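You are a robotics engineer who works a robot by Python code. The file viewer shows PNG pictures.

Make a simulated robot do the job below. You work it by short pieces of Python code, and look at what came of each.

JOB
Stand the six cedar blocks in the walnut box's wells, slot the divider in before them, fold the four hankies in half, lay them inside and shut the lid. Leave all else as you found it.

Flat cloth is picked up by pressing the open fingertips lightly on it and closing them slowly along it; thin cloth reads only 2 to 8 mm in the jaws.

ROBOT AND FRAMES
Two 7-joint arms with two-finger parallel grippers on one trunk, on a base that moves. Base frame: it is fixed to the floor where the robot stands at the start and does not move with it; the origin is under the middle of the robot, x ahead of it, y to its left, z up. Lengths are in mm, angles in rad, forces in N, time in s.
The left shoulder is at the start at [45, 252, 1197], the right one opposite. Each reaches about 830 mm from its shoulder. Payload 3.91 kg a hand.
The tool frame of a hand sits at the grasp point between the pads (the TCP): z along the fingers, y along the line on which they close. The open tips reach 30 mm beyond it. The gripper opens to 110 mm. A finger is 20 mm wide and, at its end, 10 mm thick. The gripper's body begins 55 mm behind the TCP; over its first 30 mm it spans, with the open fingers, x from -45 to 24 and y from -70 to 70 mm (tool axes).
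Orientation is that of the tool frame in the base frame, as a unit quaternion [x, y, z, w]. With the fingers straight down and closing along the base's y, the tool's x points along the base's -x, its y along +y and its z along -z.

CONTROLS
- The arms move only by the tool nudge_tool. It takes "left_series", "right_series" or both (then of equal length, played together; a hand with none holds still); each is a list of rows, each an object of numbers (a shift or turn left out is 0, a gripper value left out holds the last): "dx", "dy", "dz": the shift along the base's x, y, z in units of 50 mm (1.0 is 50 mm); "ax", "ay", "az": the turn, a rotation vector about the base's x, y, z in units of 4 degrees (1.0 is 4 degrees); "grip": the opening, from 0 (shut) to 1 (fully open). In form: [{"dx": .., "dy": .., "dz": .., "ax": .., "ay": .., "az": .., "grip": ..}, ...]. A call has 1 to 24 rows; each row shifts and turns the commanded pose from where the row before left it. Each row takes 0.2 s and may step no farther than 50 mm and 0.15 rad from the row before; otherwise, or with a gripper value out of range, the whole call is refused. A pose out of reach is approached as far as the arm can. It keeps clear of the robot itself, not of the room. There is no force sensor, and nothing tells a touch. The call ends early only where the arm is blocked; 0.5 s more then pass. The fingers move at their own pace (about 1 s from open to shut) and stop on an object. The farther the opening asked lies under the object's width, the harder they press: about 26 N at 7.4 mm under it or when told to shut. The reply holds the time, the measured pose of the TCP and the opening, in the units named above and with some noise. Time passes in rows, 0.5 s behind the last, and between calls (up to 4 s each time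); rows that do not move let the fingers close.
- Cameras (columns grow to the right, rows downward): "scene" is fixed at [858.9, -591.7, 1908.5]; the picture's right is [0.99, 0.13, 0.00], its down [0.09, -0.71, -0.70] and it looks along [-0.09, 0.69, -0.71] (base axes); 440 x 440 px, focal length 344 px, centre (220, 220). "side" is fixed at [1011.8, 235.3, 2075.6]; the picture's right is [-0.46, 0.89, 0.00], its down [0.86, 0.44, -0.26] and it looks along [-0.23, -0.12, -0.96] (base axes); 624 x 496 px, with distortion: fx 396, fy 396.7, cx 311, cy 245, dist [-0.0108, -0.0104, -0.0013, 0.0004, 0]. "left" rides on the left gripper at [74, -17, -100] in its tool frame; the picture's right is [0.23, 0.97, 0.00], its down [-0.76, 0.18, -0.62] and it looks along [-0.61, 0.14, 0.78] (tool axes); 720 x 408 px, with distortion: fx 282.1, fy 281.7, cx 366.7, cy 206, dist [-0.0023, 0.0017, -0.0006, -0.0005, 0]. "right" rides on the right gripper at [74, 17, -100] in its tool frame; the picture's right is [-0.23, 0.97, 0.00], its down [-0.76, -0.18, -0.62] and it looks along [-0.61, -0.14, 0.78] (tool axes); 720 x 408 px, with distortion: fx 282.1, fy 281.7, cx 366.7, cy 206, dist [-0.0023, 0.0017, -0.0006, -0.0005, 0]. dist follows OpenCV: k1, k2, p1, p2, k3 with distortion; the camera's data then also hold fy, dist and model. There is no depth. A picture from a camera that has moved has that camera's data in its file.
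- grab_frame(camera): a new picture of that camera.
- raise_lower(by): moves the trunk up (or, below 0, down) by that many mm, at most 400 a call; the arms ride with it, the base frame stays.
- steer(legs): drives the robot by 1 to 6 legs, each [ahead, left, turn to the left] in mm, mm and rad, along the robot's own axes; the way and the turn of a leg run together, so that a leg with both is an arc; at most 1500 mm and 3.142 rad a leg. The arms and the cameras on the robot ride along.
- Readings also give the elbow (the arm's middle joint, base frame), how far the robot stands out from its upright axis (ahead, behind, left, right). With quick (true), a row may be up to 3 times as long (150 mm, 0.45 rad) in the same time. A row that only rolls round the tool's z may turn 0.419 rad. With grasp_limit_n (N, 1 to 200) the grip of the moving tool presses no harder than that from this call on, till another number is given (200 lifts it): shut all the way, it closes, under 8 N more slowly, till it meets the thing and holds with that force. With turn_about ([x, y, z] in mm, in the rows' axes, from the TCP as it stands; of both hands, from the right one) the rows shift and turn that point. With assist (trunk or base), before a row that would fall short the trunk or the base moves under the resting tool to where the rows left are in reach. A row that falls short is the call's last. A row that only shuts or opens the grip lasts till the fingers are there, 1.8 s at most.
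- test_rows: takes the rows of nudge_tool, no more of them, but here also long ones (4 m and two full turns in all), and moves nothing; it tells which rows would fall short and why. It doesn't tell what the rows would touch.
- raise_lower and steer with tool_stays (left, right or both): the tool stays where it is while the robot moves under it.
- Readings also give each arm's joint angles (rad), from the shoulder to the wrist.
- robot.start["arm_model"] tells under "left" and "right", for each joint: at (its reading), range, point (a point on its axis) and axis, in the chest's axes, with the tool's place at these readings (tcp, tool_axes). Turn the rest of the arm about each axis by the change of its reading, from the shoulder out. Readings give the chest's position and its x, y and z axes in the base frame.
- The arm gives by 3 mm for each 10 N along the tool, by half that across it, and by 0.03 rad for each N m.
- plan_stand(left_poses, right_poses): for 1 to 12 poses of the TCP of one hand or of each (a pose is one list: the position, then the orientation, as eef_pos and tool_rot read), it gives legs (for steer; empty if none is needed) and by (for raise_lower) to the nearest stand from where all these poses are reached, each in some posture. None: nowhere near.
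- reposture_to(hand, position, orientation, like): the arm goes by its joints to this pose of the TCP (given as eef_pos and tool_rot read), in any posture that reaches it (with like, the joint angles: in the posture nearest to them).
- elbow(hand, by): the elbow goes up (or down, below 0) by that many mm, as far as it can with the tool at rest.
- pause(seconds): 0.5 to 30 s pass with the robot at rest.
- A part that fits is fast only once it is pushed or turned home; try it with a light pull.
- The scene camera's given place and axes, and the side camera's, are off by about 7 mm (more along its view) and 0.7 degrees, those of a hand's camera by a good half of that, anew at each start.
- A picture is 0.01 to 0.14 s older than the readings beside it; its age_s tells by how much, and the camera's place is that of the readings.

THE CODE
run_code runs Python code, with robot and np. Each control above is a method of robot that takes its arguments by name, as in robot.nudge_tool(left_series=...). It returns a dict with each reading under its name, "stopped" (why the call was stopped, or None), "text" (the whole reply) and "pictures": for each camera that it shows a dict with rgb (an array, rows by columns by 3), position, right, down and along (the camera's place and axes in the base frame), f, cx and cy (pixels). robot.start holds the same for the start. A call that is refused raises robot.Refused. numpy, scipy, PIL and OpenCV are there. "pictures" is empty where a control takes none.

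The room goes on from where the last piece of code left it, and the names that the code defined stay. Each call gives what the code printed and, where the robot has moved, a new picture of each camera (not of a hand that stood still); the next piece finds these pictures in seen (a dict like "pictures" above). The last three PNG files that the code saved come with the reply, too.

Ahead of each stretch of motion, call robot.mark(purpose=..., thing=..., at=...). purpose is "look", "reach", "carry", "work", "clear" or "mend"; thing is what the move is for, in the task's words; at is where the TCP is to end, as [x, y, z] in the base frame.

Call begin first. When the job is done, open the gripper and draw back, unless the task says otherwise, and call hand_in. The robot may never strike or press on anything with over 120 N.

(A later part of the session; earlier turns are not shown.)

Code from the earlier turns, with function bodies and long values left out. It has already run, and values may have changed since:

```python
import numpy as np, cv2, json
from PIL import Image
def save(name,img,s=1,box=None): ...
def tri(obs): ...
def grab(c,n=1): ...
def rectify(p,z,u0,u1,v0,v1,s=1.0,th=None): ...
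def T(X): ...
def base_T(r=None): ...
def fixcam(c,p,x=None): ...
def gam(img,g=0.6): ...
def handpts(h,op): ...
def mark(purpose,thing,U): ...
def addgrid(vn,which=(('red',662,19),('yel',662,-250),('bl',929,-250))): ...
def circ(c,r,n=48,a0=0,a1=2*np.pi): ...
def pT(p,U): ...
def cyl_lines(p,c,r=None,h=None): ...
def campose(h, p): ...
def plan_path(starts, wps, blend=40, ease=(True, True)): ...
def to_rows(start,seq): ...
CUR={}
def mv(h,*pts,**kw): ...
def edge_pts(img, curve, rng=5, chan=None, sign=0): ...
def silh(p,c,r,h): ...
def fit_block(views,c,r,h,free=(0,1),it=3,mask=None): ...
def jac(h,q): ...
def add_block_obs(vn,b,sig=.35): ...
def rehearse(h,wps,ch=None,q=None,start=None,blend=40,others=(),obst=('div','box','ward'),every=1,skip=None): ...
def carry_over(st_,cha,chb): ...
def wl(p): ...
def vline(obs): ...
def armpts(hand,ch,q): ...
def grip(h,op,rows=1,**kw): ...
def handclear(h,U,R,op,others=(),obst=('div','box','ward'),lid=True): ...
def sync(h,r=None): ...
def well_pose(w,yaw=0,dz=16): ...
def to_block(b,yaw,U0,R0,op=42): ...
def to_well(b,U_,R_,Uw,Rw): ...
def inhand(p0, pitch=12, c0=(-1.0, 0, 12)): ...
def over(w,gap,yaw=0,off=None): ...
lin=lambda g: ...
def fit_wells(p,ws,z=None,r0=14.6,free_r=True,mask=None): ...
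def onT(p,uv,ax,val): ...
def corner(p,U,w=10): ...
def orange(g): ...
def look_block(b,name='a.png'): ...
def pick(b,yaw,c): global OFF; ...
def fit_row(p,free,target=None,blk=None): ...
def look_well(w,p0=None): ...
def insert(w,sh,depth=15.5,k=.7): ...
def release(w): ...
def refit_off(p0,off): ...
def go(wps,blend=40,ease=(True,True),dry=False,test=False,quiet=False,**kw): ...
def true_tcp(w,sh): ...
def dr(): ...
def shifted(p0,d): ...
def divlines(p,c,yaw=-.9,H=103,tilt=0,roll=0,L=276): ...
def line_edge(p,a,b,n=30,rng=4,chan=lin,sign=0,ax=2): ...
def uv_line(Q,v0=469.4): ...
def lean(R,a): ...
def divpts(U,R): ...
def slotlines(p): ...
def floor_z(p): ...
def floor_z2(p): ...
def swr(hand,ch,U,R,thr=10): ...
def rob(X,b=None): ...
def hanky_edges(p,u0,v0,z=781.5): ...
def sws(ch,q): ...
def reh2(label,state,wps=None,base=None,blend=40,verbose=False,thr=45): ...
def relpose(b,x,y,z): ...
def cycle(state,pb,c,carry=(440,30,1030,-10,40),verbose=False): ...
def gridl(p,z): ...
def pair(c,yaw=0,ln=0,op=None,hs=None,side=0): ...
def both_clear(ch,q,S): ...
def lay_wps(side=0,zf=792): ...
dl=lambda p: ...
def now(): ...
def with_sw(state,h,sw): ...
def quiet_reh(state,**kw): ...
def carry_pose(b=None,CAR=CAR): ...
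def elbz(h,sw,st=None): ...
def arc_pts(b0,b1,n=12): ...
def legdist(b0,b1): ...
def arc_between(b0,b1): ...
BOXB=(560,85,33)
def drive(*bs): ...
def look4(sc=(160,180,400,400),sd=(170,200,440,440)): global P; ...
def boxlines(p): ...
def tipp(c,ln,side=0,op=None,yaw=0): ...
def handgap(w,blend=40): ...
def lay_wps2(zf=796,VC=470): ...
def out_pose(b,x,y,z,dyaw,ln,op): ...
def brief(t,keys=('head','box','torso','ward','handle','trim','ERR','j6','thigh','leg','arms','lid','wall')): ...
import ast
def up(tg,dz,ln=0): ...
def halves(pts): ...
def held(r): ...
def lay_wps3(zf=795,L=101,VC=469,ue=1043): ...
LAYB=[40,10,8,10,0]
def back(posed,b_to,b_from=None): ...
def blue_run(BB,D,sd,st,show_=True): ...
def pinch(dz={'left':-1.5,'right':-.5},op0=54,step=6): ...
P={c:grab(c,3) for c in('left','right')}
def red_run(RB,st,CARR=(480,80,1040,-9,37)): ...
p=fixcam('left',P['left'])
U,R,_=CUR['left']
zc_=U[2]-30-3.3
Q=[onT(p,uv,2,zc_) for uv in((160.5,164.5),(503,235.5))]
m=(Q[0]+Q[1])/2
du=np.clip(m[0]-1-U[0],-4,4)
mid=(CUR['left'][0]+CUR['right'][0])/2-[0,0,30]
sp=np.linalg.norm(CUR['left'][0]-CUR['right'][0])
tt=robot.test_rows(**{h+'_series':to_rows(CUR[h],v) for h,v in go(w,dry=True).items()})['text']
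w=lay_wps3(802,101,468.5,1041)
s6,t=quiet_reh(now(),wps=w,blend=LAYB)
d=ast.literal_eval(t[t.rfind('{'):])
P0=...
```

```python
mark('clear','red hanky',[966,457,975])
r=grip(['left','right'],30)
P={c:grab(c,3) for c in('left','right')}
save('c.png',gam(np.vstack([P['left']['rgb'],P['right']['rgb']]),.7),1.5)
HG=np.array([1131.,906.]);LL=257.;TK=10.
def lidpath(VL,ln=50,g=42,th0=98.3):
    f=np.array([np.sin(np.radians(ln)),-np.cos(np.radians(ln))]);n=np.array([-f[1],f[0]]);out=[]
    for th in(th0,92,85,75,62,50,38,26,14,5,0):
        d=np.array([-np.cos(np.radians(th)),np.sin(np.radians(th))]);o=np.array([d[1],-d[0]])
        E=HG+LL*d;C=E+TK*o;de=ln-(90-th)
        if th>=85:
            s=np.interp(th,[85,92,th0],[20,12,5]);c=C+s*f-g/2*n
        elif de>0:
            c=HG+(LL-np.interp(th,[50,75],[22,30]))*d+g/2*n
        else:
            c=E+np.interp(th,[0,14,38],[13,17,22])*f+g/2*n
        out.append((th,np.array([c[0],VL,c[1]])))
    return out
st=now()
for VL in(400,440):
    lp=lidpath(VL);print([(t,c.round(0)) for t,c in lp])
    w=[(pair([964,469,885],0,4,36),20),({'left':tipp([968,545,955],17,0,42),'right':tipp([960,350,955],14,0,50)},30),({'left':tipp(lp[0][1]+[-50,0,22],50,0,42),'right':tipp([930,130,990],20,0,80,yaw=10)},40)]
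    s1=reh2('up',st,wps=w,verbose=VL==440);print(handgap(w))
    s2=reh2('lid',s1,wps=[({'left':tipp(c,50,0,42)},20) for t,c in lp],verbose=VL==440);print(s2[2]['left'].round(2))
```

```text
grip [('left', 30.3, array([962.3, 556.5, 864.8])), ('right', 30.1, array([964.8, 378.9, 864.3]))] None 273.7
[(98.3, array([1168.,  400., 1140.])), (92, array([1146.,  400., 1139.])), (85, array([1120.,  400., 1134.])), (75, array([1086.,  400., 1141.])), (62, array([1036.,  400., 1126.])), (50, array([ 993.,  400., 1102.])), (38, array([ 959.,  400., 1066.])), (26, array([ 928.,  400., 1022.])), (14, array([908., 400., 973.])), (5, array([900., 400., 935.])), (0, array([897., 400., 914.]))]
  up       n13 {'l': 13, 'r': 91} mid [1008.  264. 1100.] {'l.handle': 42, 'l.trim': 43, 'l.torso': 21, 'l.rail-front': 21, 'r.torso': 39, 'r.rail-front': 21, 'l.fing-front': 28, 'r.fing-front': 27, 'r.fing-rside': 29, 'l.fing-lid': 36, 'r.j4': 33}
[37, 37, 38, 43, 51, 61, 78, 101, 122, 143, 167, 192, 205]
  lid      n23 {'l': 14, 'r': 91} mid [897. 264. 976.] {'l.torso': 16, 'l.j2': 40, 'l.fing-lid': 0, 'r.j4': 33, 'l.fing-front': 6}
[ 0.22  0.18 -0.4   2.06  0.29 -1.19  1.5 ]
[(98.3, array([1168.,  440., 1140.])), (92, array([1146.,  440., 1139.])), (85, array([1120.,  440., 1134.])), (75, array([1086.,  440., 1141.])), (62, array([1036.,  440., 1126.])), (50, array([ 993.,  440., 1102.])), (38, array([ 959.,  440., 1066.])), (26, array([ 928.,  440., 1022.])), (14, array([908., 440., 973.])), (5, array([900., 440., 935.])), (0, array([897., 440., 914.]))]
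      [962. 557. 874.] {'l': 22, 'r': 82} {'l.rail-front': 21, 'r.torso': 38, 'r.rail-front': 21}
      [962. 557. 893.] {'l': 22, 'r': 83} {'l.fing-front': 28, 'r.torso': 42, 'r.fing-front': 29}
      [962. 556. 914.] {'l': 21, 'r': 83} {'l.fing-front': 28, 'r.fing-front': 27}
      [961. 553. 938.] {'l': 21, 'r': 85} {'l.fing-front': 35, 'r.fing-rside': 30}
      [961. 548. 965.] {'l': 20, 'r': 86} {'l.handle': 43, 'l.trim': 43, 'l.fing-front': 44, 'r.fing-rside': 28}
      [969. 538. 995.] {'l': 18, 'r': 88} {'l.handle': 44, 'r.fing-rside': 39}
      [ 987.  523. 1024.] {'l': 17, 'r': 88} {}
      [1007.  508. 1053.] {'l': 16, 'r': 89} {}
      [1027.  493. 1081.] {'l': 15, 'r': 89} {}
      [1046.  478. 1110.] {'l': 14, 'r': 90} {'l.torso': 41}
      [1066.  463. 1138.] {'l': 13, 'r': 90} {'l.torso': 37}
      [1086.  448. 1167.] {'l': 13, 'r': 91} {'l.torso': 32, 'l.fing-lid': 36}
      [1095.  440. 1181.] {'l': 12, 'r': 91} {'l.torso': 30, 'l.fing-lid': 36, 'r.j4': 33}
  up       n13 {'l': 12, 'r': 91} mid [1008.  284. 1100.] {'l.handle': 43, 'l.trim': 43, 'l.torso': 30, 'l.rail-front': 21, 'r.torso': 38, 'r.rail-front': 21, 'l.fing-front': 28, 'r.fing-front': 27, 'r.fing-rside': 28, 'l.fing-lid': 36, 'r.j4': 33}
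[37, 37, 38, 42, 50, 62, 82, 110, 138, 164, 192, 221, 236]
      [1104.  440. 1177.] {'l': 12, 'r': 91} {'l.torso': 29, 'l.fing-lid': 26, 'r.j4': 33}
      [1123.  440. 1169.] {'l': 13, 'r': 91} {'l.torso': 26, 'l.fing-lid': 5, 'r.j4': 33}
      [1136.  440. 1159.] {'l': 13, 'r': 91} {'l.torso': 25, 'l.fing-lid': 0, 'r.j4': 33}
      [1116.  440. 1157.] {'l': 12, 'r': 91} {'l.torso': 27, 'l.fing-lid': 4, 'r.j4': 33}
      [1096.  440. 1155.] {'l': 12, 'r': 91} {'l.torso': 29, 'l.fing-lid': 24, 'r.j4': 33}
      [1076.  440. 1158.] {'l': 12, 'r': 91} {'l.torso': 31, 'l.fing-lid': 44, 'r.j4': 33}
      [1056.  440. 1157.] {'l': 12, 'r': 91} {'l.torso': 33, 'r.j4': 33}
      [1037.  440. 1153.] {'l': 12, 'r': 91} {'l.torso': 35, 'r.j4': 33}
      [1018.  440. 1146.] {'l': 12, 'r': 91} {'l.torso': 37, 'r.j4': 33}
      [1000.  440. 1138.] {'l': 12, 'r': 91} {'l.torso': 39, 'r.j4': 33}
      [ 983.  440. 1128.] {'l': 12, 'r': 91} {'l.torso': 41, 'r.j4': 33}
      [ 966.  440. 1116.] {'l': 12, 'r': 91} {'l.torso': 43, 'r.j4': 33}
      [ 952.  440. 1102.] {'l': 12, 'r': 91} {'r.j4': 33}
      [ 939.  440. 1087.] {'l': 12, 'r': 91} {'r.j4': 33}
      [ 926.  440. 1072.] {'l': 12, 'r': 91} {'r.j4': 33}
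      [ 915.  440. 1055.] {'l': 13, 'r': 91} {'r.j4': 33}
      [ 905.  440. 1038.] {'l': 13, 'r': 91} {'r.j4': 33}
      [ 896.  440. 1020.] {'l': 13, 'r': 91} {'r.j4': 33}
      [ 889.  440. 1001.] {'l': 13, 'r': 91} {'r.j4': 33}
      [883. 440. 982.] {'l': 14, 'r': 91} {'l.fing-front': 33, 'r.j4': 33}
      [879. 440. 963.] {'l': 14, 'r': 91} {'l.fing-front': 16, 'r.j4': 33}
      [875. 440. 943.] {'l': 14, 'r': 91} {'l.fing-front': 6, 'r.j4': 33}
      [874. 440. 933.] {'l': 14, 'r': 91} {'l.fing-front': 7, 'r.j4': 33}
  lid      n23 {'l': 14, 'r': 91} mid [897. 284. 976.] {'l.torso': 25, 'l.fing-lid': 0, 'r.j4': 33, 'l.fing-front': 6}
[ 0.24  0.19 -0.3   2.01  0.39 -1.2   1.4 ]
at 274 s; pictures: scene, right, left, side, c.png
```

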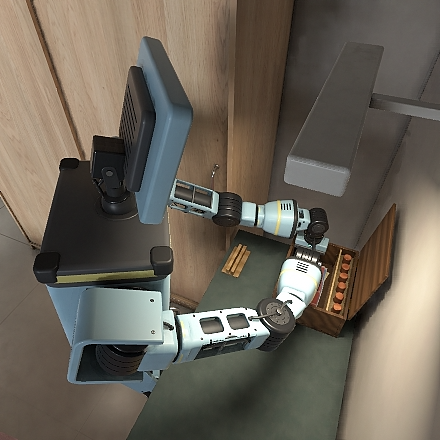

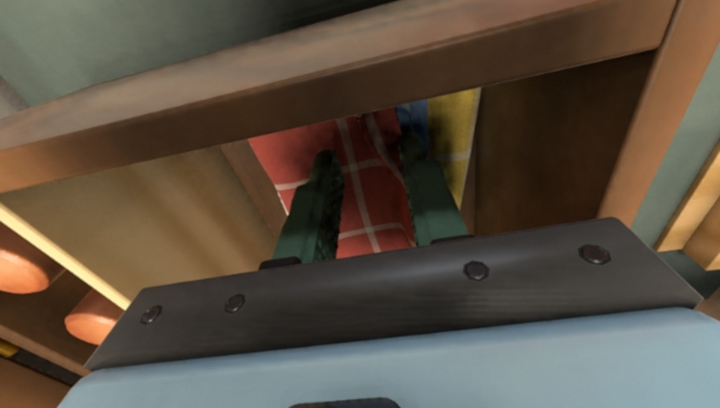

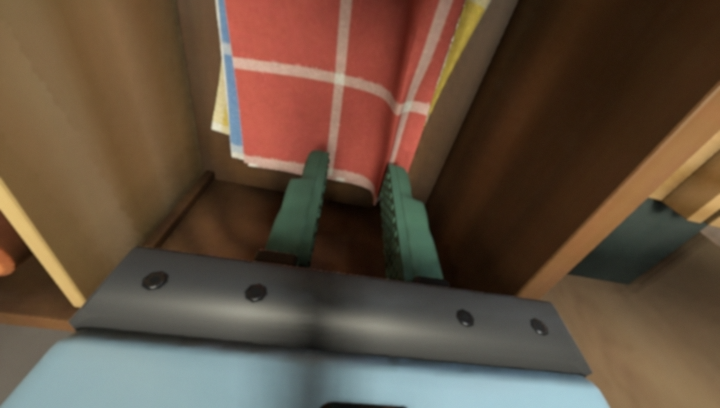

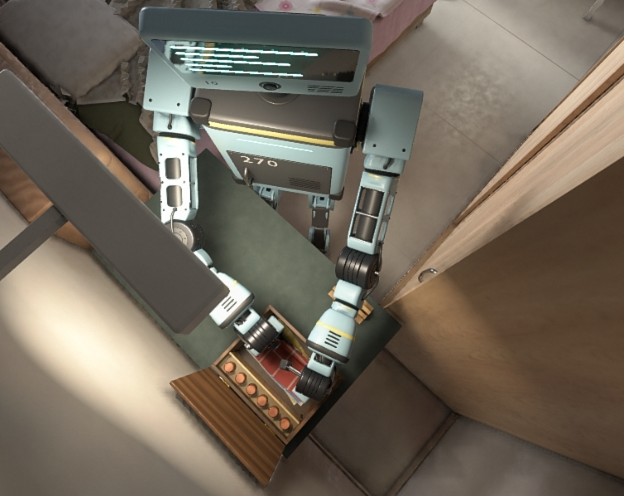

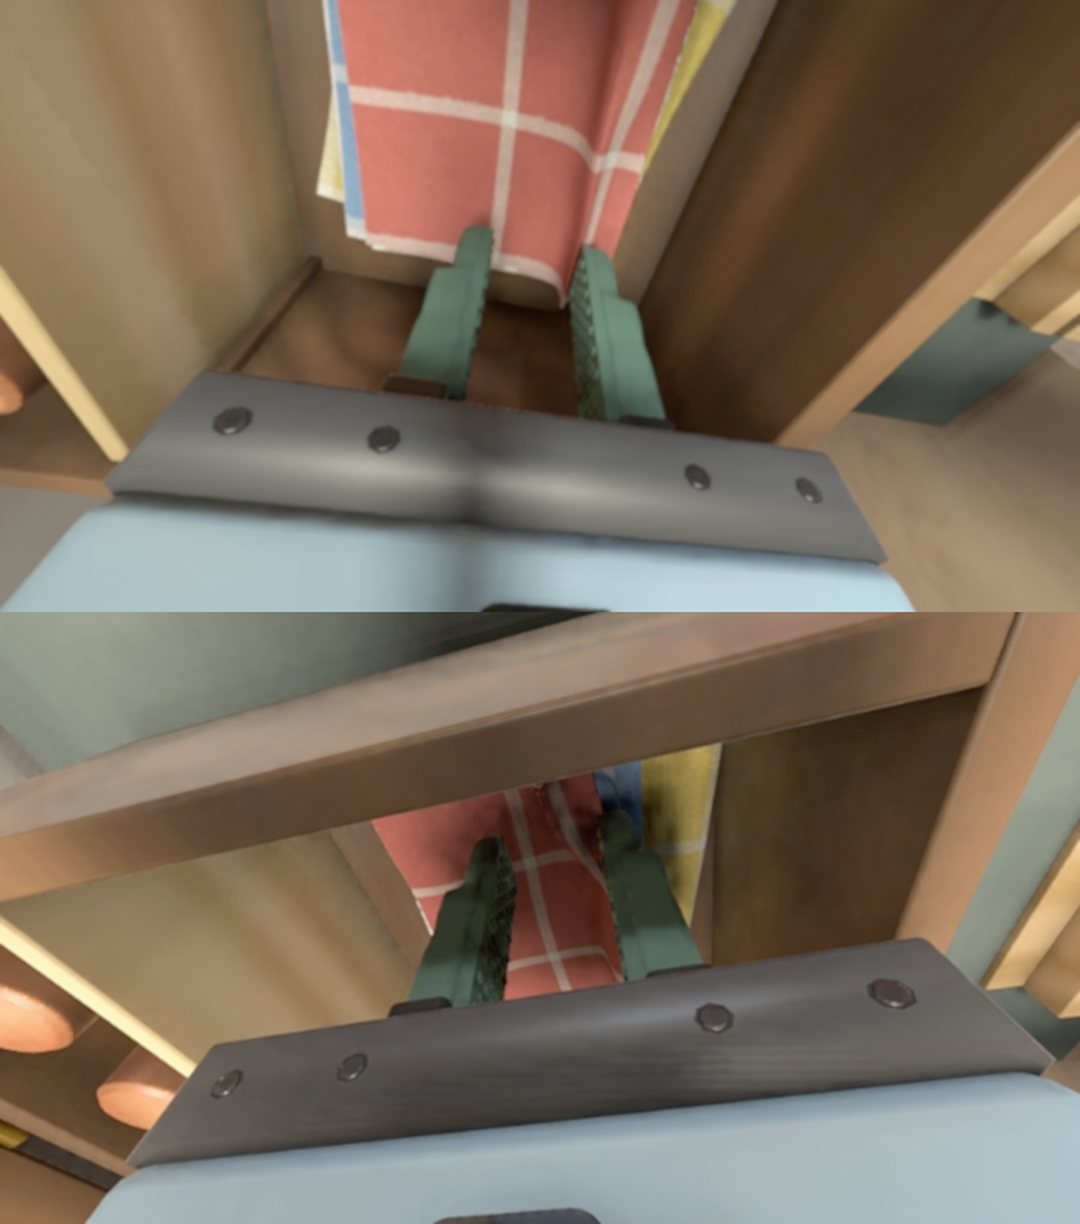

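```python
lp=lidpath(440)
w=[(pair([964,469,885],0,4,36),20),({'left':tipp([968,545,955],17,0,42),'right':tipp([960,350,955],14,0,50)},30),({'left':tipp(lp[0][1]+[-50,0,22],50,0,42),'right':tipp([930,130,990],20,0,80,yaw=10)},40)]
st=now()
s1=reh2('up',st,wps=w,verbose=True)
r=go(w,test=True)
```

```text
      [962. 557. 874.] {'l': 22, 'r': 82} {'l.rail-front': 21, 'r.torso': 38, 'r.rail-front': 21}
      [962. 557. 893.] {'l': 22, 'r': 83} {'l.fing-front': 28, 'r.torso': 42, 'r.fing-front': 29}
      [962. 556. 914.] {'l': 21, 'r': 83} {'l.fing-front': 28, 'r.fing-front': 27}
      [961. 553. 938.] {'l': 21, 'r': 85} {'l.fing-front': 35, 'r.fing-rside': 30}
      [961. 548. 965.] {'l': 20, 'r': 86} {'l.handle': 43, 'l.trim': 43, 'l.fing-front': 44, 'r.fing-rside': 28}
      [969. 538. 995.] {'l': 18, 'r': 88} {'l.handle': 44, 'r.fing-rside': 39}
      [ 987.  523. 1024.] {'l': 17, 'r': 88} {}
      [1007.  508. 1053.] {'l': 16, 'r': 89} {}
      [1027.  493. 1081.] {'l': 15, 'r': 89} {}
      [1046.  478. 1110.] {'l': 14, 'r': 90} {'l.torso': 41}
      [1066.  463. 1138.] {'l': 13, 'r': 90} {'l.torso': 37}
      [1086.  448. 1167.] {'l': 13, 'r': 91} {'l.torso': 32, 'l.fing-lid': 36}
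      [1095.  440. 1181.] {'l': 12, 'r': 91} {'l.torso': 30, 'l.fing-lid': 36, 'r.j4': 33}
  up       n13 {'l': 12, 'r': 91} mid [1008.  284. 1100.] {'l.handle': 43, 'l.trim': 43, 'l.torso': 30, 'l.rail-front': 21, 'r.torso': 38, 'r.rail-front': 21, 'l.fing-front': 28, 'r.fing-front': 27, 'r.fing-rside': 28, 'l.fing-lid': 36, 'r.j4': 33}
13 rows: every row is in reach
at 274 s; pictures: scene, side
```

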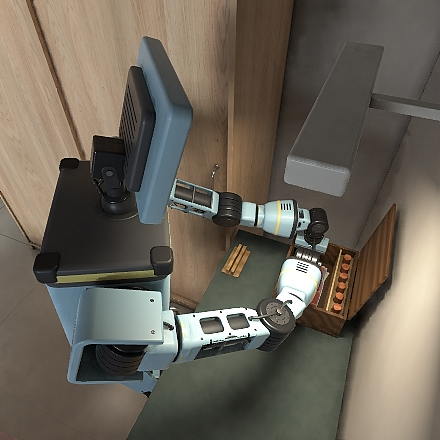

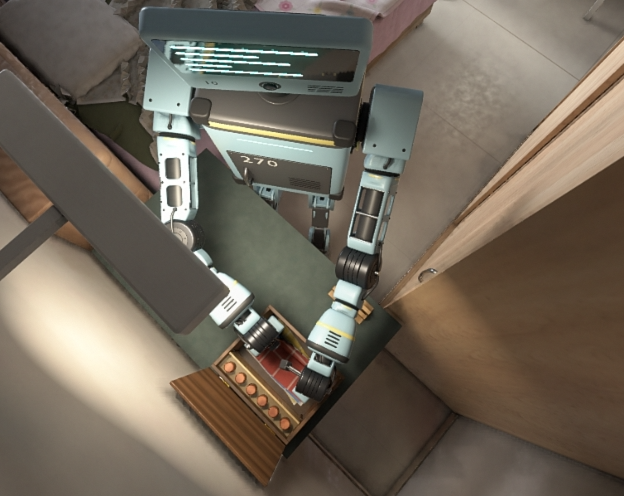

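```python
mark('clear','red hanky',w[1][0]['left'][0])
go(w[:2],blend=30)
look4(sc=(260,200,400,360),sd=(190,290,370,470))
```

```text
t 275.6 stopped None base [559.1  85.8  32.8] chest [ 543.    77.6 1262.2] bow 6.9 out [629.0, 280.0, 355.0, 321.0]
  left [956.9 544.4 983. ] ypr [ 90.1   0.1 -17.2] open 42.3 q [ 0.94  0.14 -0.38  1.3   0.47 -1.73  1.38] sw 21 elbow [ 622.  473. 1055.] {'ward': 47, 'handle': 31, 'trim': 36}
  right [952.3 350.3 983.7] ypr [ 89.8  -0.1 -14. ] open 50.3 q [ 1.53  0.11 -1.64  1.42  1.2  -1.54  0.35] sw 88 elbow [ 975.   53. 1206.] {}
   err left [-0.24 -0.03 -2.11] [ 0.27 -0.13  0.15] rows 6
   err right [ 0.47  0.45 -0.84] [ 0.01  0.03 -0.02] rows 6
at 276 s; pictures: scene, right, left, side, a.png, b.png, c.png
```

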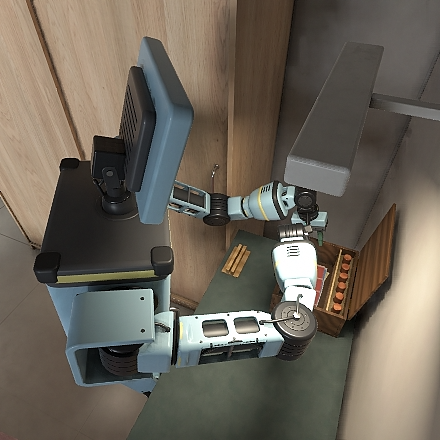

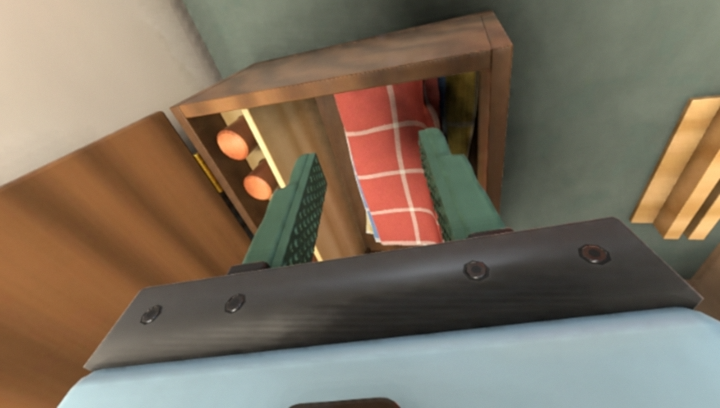

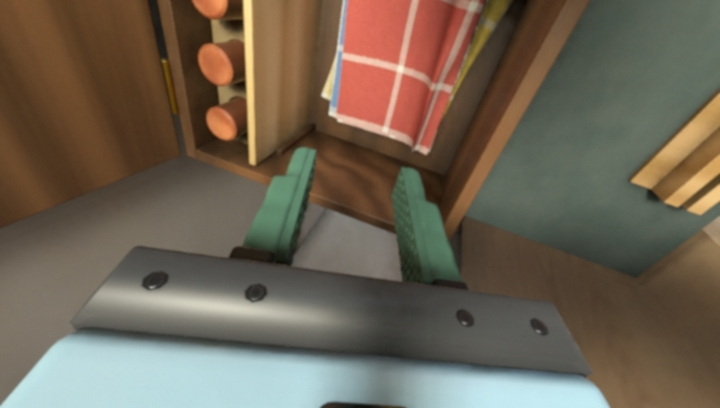

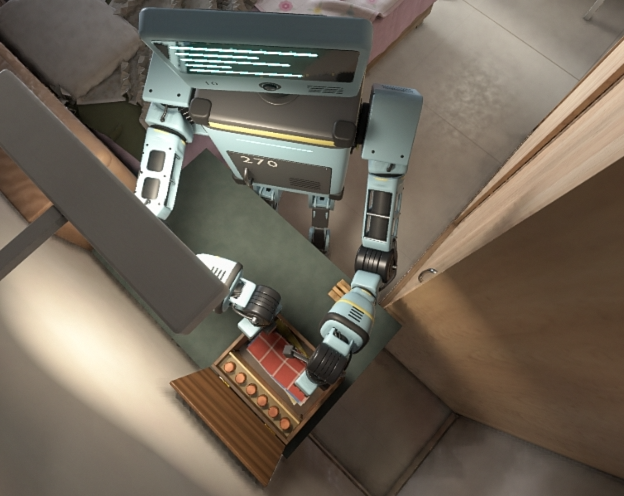

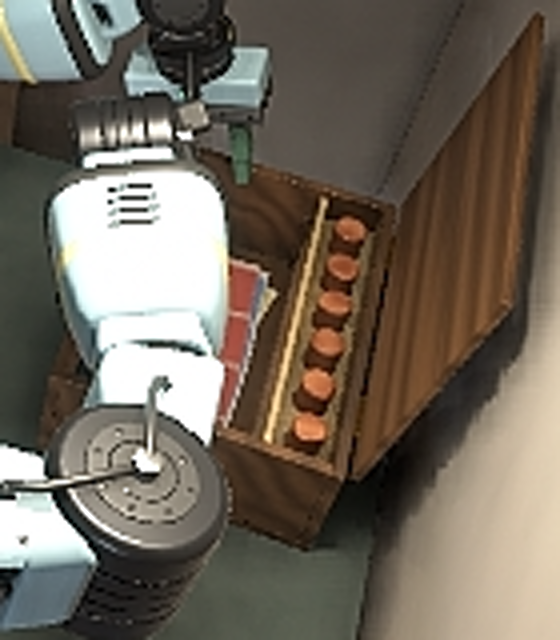

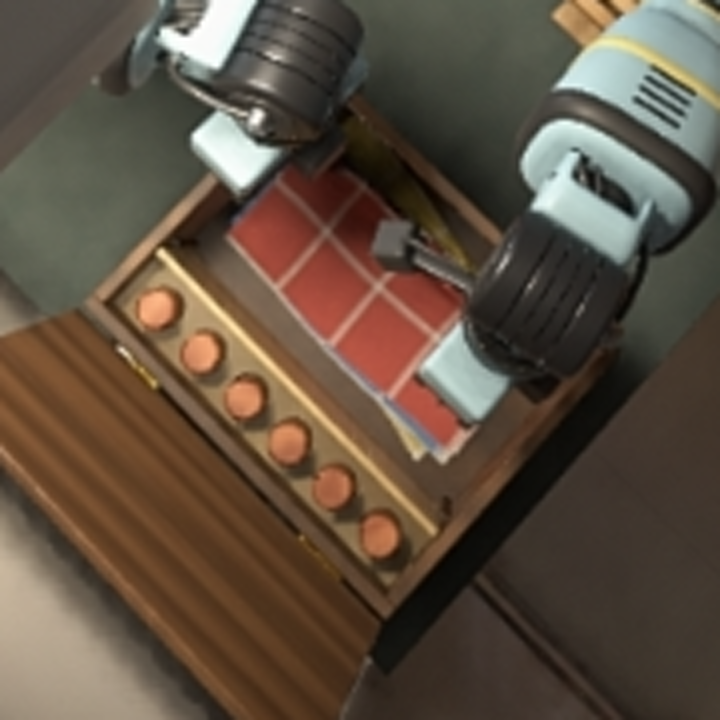

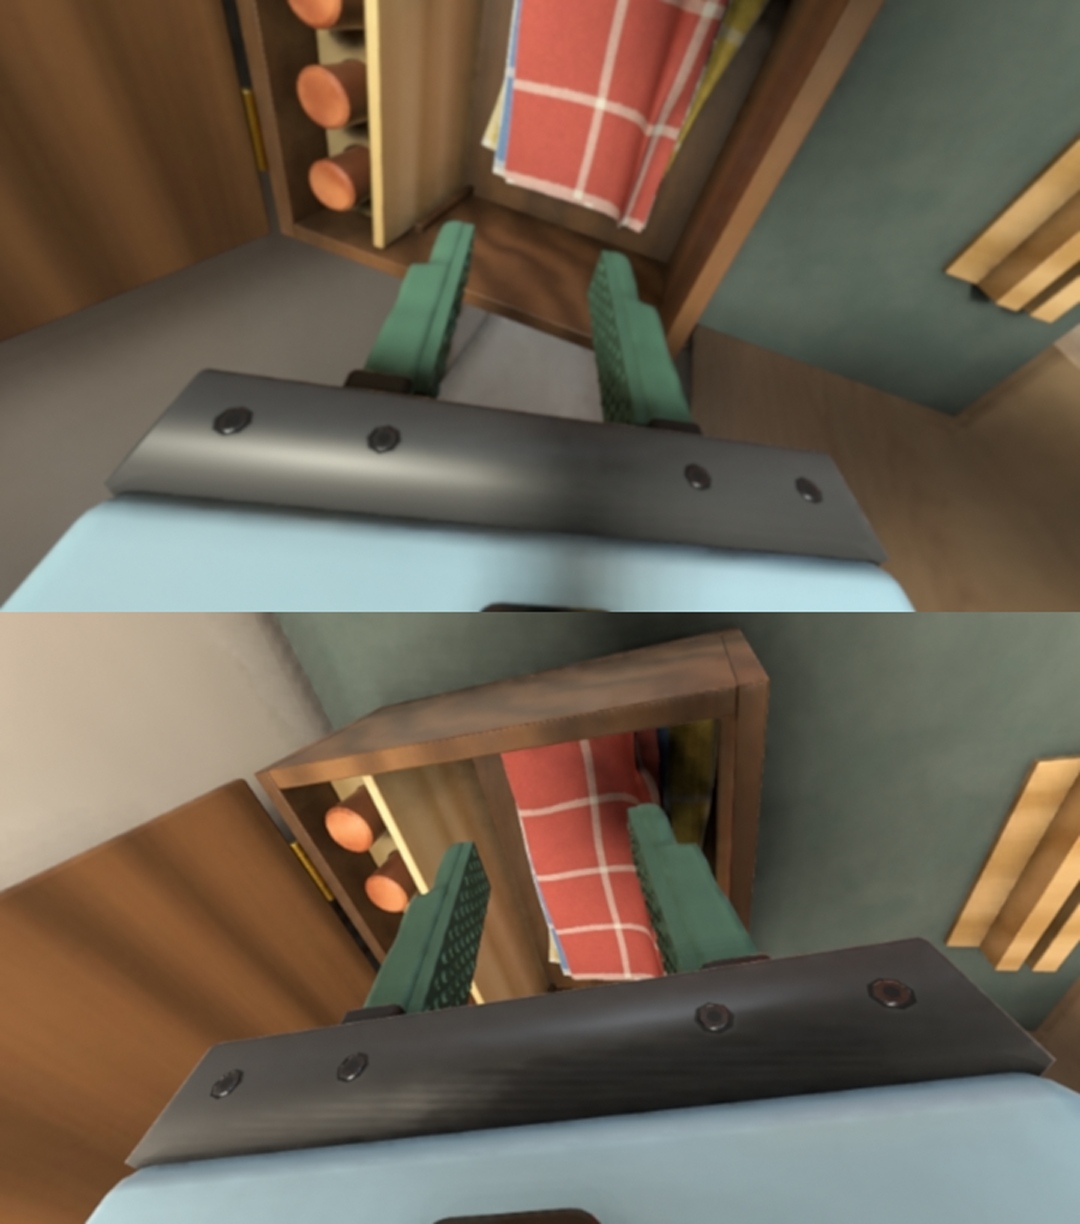

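```python
P={c:grab(c,6) for c in('scene','side','left','right')}
save('a.png',gam(P['left']['rgb'],0.7) if False else P['left']['rgb'],5,(300,0,540,180))
save('b.png',P['right']['rgb'],5,(310,50,520,270))
```

```text
at 276 s; pictures: a.png, b.png
```

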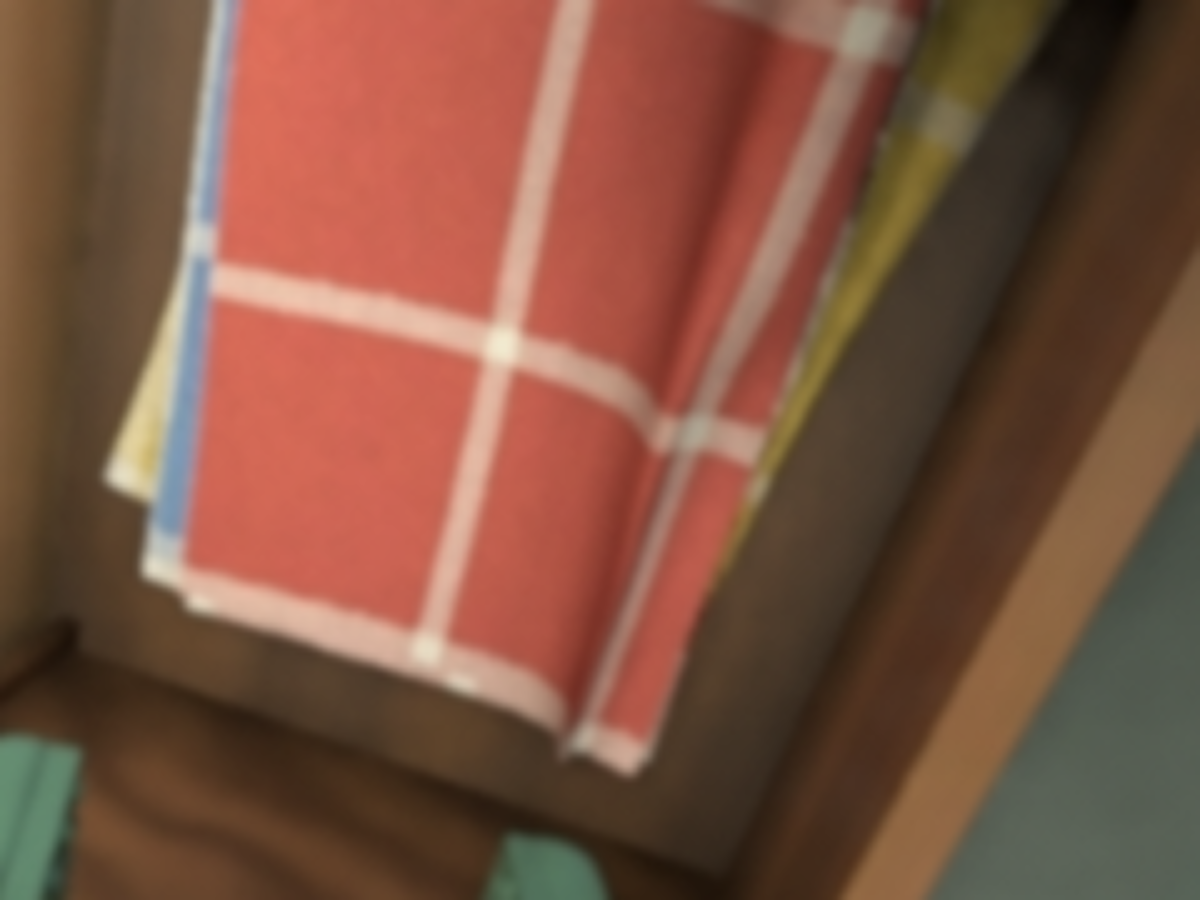

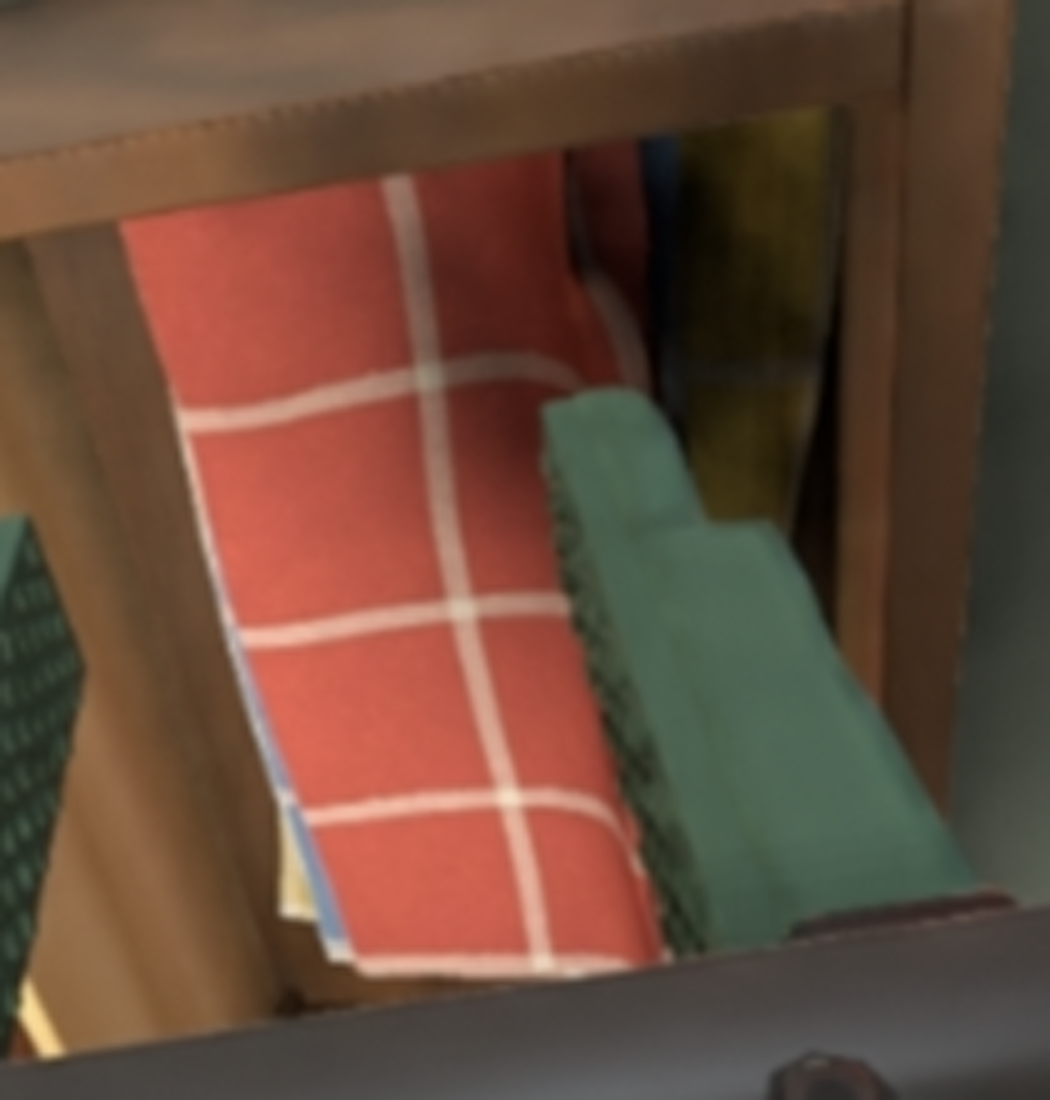

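```python
pl=fixcam('left',P['left']);pr=fixcam('right',P['right']);ps=fixcam('side',P['side'])
L=lambda x,y:(300+(x+.5)/5-.5,(y+.5)/5-.5);Rr=lambda x,y:(310+(x+.5)/5-.5,50+(y+.5)/5-.5)
for a,b in(((502,345),(512,797)),((428,650),(541,963)),((212,280),(305,815)),((186,585),(358,963))):
    X,e=tri([(pl,L(*a)),(pr,Rr(*b))]);print(T(X).round(1),e)
for z in (805,812,820):
    print(z,[onT(pl,L(*a),2,z).round(0)[:2].tolist() for a in((186,595),(565,755),(635,775),(212,280),(765,445),(695,432),(915,50))])
save('a.png',rectify(ps,812,880,1140,300,640,3))
```

```text
[979.8 519.  799.4] [1.6, 1.6]
[977.7 577.3 803.8] [0.9, 0.9]
[1036.5  523.2  801.1] [1.3, 1.3]
[1032.5  582.1  801.2] [0.6, 0.6]
805 [[1032.0, 583.0], [945.0, 589.0], [930.0, 588.0], [1037.0, 522.0], [930.0, 520.0], [943.0, 522.0], [931.0, 461.0]]
812 [[1029.0, 580.0], [944.0, 586.0], [930.0, 585.0], [1034.0, 521.0], [930.0, 519.0], [943.0, 520.0], [932.0, 461.0]]
820 [[1027.0, 576.0], [944.0, 582.0], [930.0, 581.0], [1031.0, 519.0], [931.0, 517.0], [943.0, 518.0], [932.0, 461.0]]
at 276 s; pictures: a.png
```

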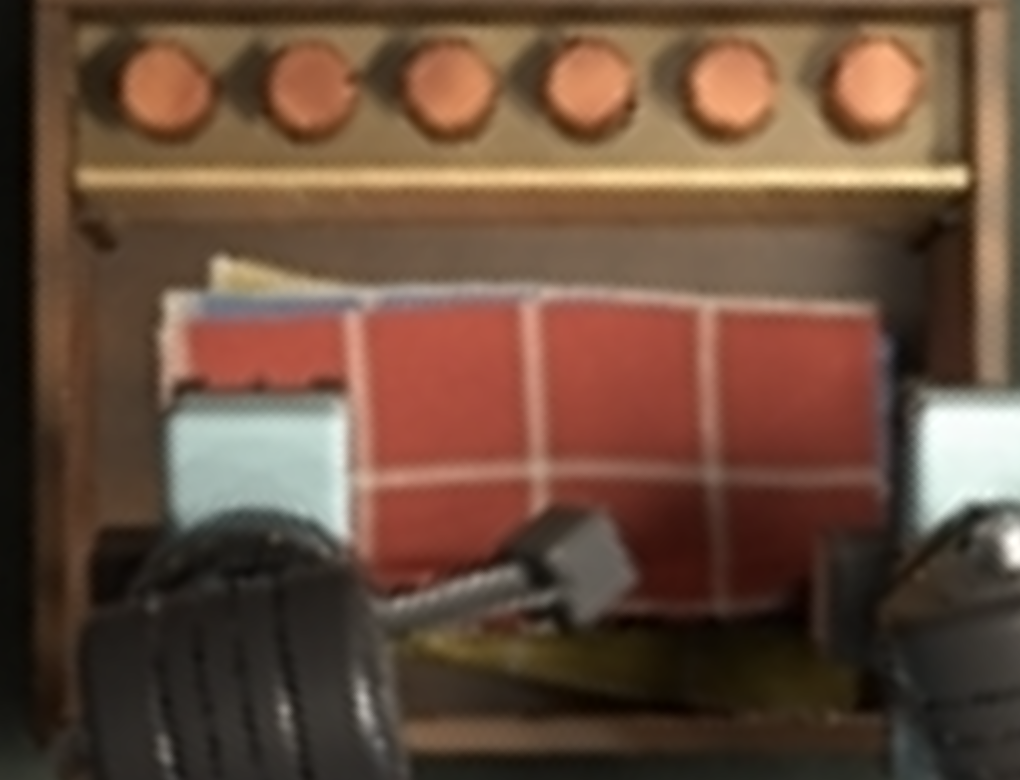

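```python
mark('reach','lid',tipp(lp[0][1],50,0,42)[0])
go(w[2:],blend=30)
look4(sc=(280,160,420,360),sd=(150,320,350,496))
```

```text
t 278.1 stopped None base [559.1  85.8  32.8] chest [ 542.7   77.5 1262.4] bow 6.8 out [684.0, 280.0, 313.0, 511.0]
  left [1093.   441.  1182.7] ypr [ 89.7  -0.2 -50. ] open 42.3 q [ 1.18 -0.12 -0.37  1.3   0.4  -1.43  1.53] sw 15 elbow [ 702.  421. 1120.] {'torso': 33}
  right [ 920.2  126.9 1016.4] ypr [ 99.7   0.1 -20.1] open 80.0 q [ 1.6   0.7  -1.72  2.38  1.06 -1.66  0.53] sw 92 elbow [1032. -134. 1232.] {}
   err left [0.03 3.58 2.89] [ 0.02  0.16 -0.3 ] rows 8
   err right [-1.17 -0.84 -0.52] [ 0.29 -0.17 -0.2 ] rows 8
at 278 s; pictures: scene, right, left, side, a.png, b.png, c.png
```

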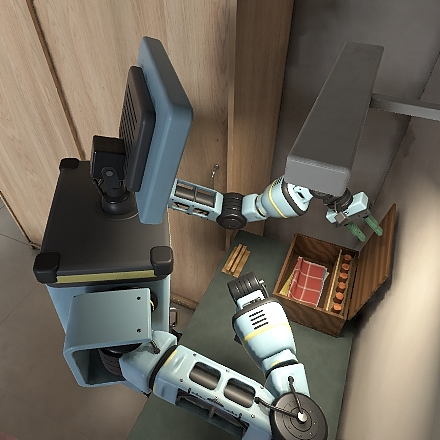

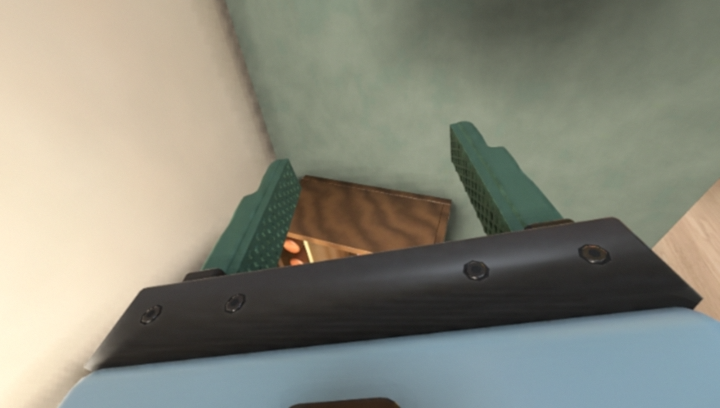

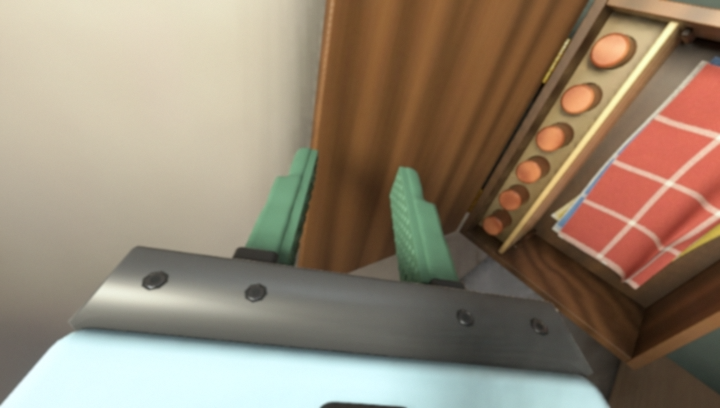

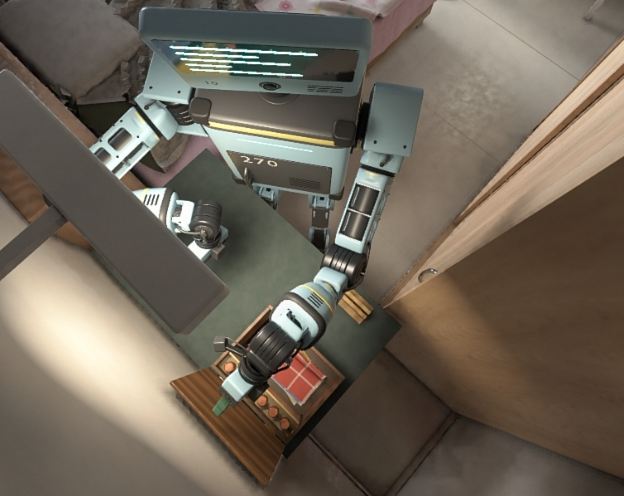

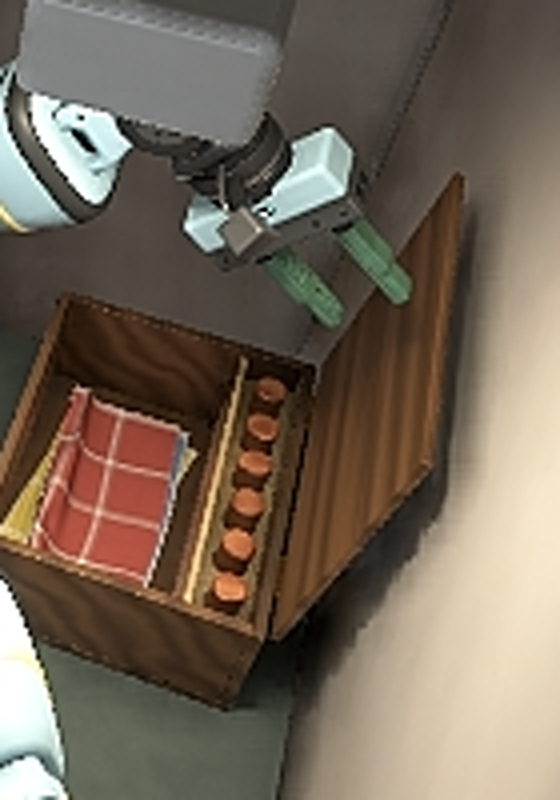

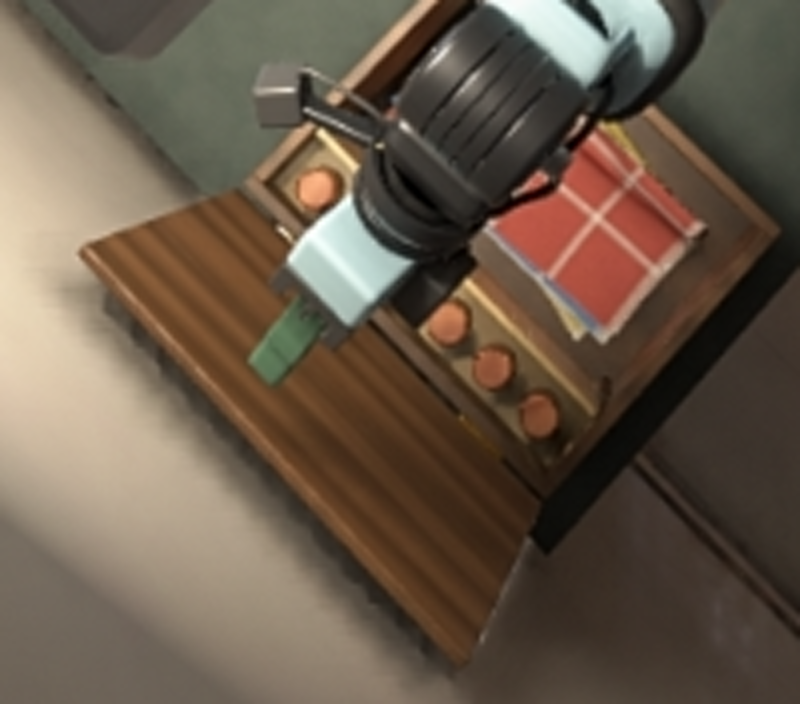

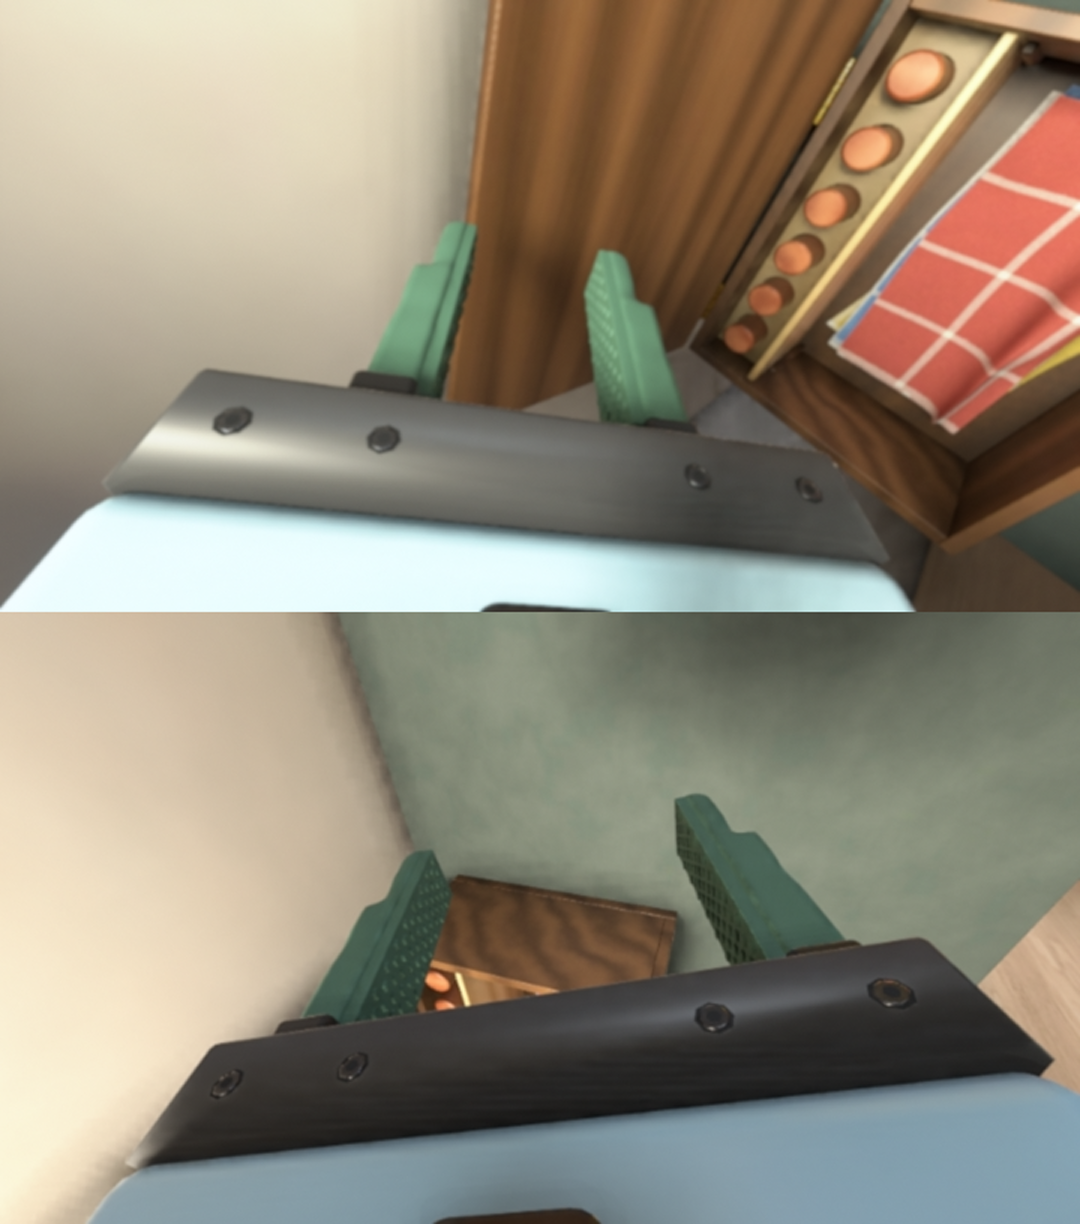

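```python
P={c:grab(c,6) for c in('scene','side','left','right')}
F={c:fixcam(c,P[c]) for c in P}
def ov(c,lines,s,box,name):
    x0,y0,x1,y1=box
    im=cv2.resize(P[c]['rgb'][y0:y1,x0:x1],None,fx=s,fy=s,interpolation=cv2.INTER_CUBIC).copy()
    for pts,col in lines:
        for U in pts:
            q=np.ravel(pT(F[c],U));cv2.circle(im,(int(round((q[0]-x0+.5)*s-.5)),int(round((q[1]-y0+.5)*s-.5))),2,col,-1)
    Image.fromarray(im).save(name)
vs=np.linspace(318,619,22)
U0,R0,op=CUR['left']
tipsP=[U0+R0@[x,y,30] for x in(-10,10) for y in(-31,-21,21,31)]
lines=[([[1168,v,1160] for v in vs],(0,255,0)),([[1178,v,1158.6] for v in vs],(0,0,255)),([[1192,v,781] for v in np.linspace(0,620,30)],(255,0,255)),([[1131,v,906] for v in vs],(0,255,255)),(tipsP,(255,0,0))]
ov('left',lines,4,(250,0,520,280),'a.png');ov('side',lines,8,(155,350,295,496),'b.png');ov('scene',lines,7,(310,180,420,360),'c.png')
```

```text
at 278 s; pictures: a.png, b.png, c.png
```

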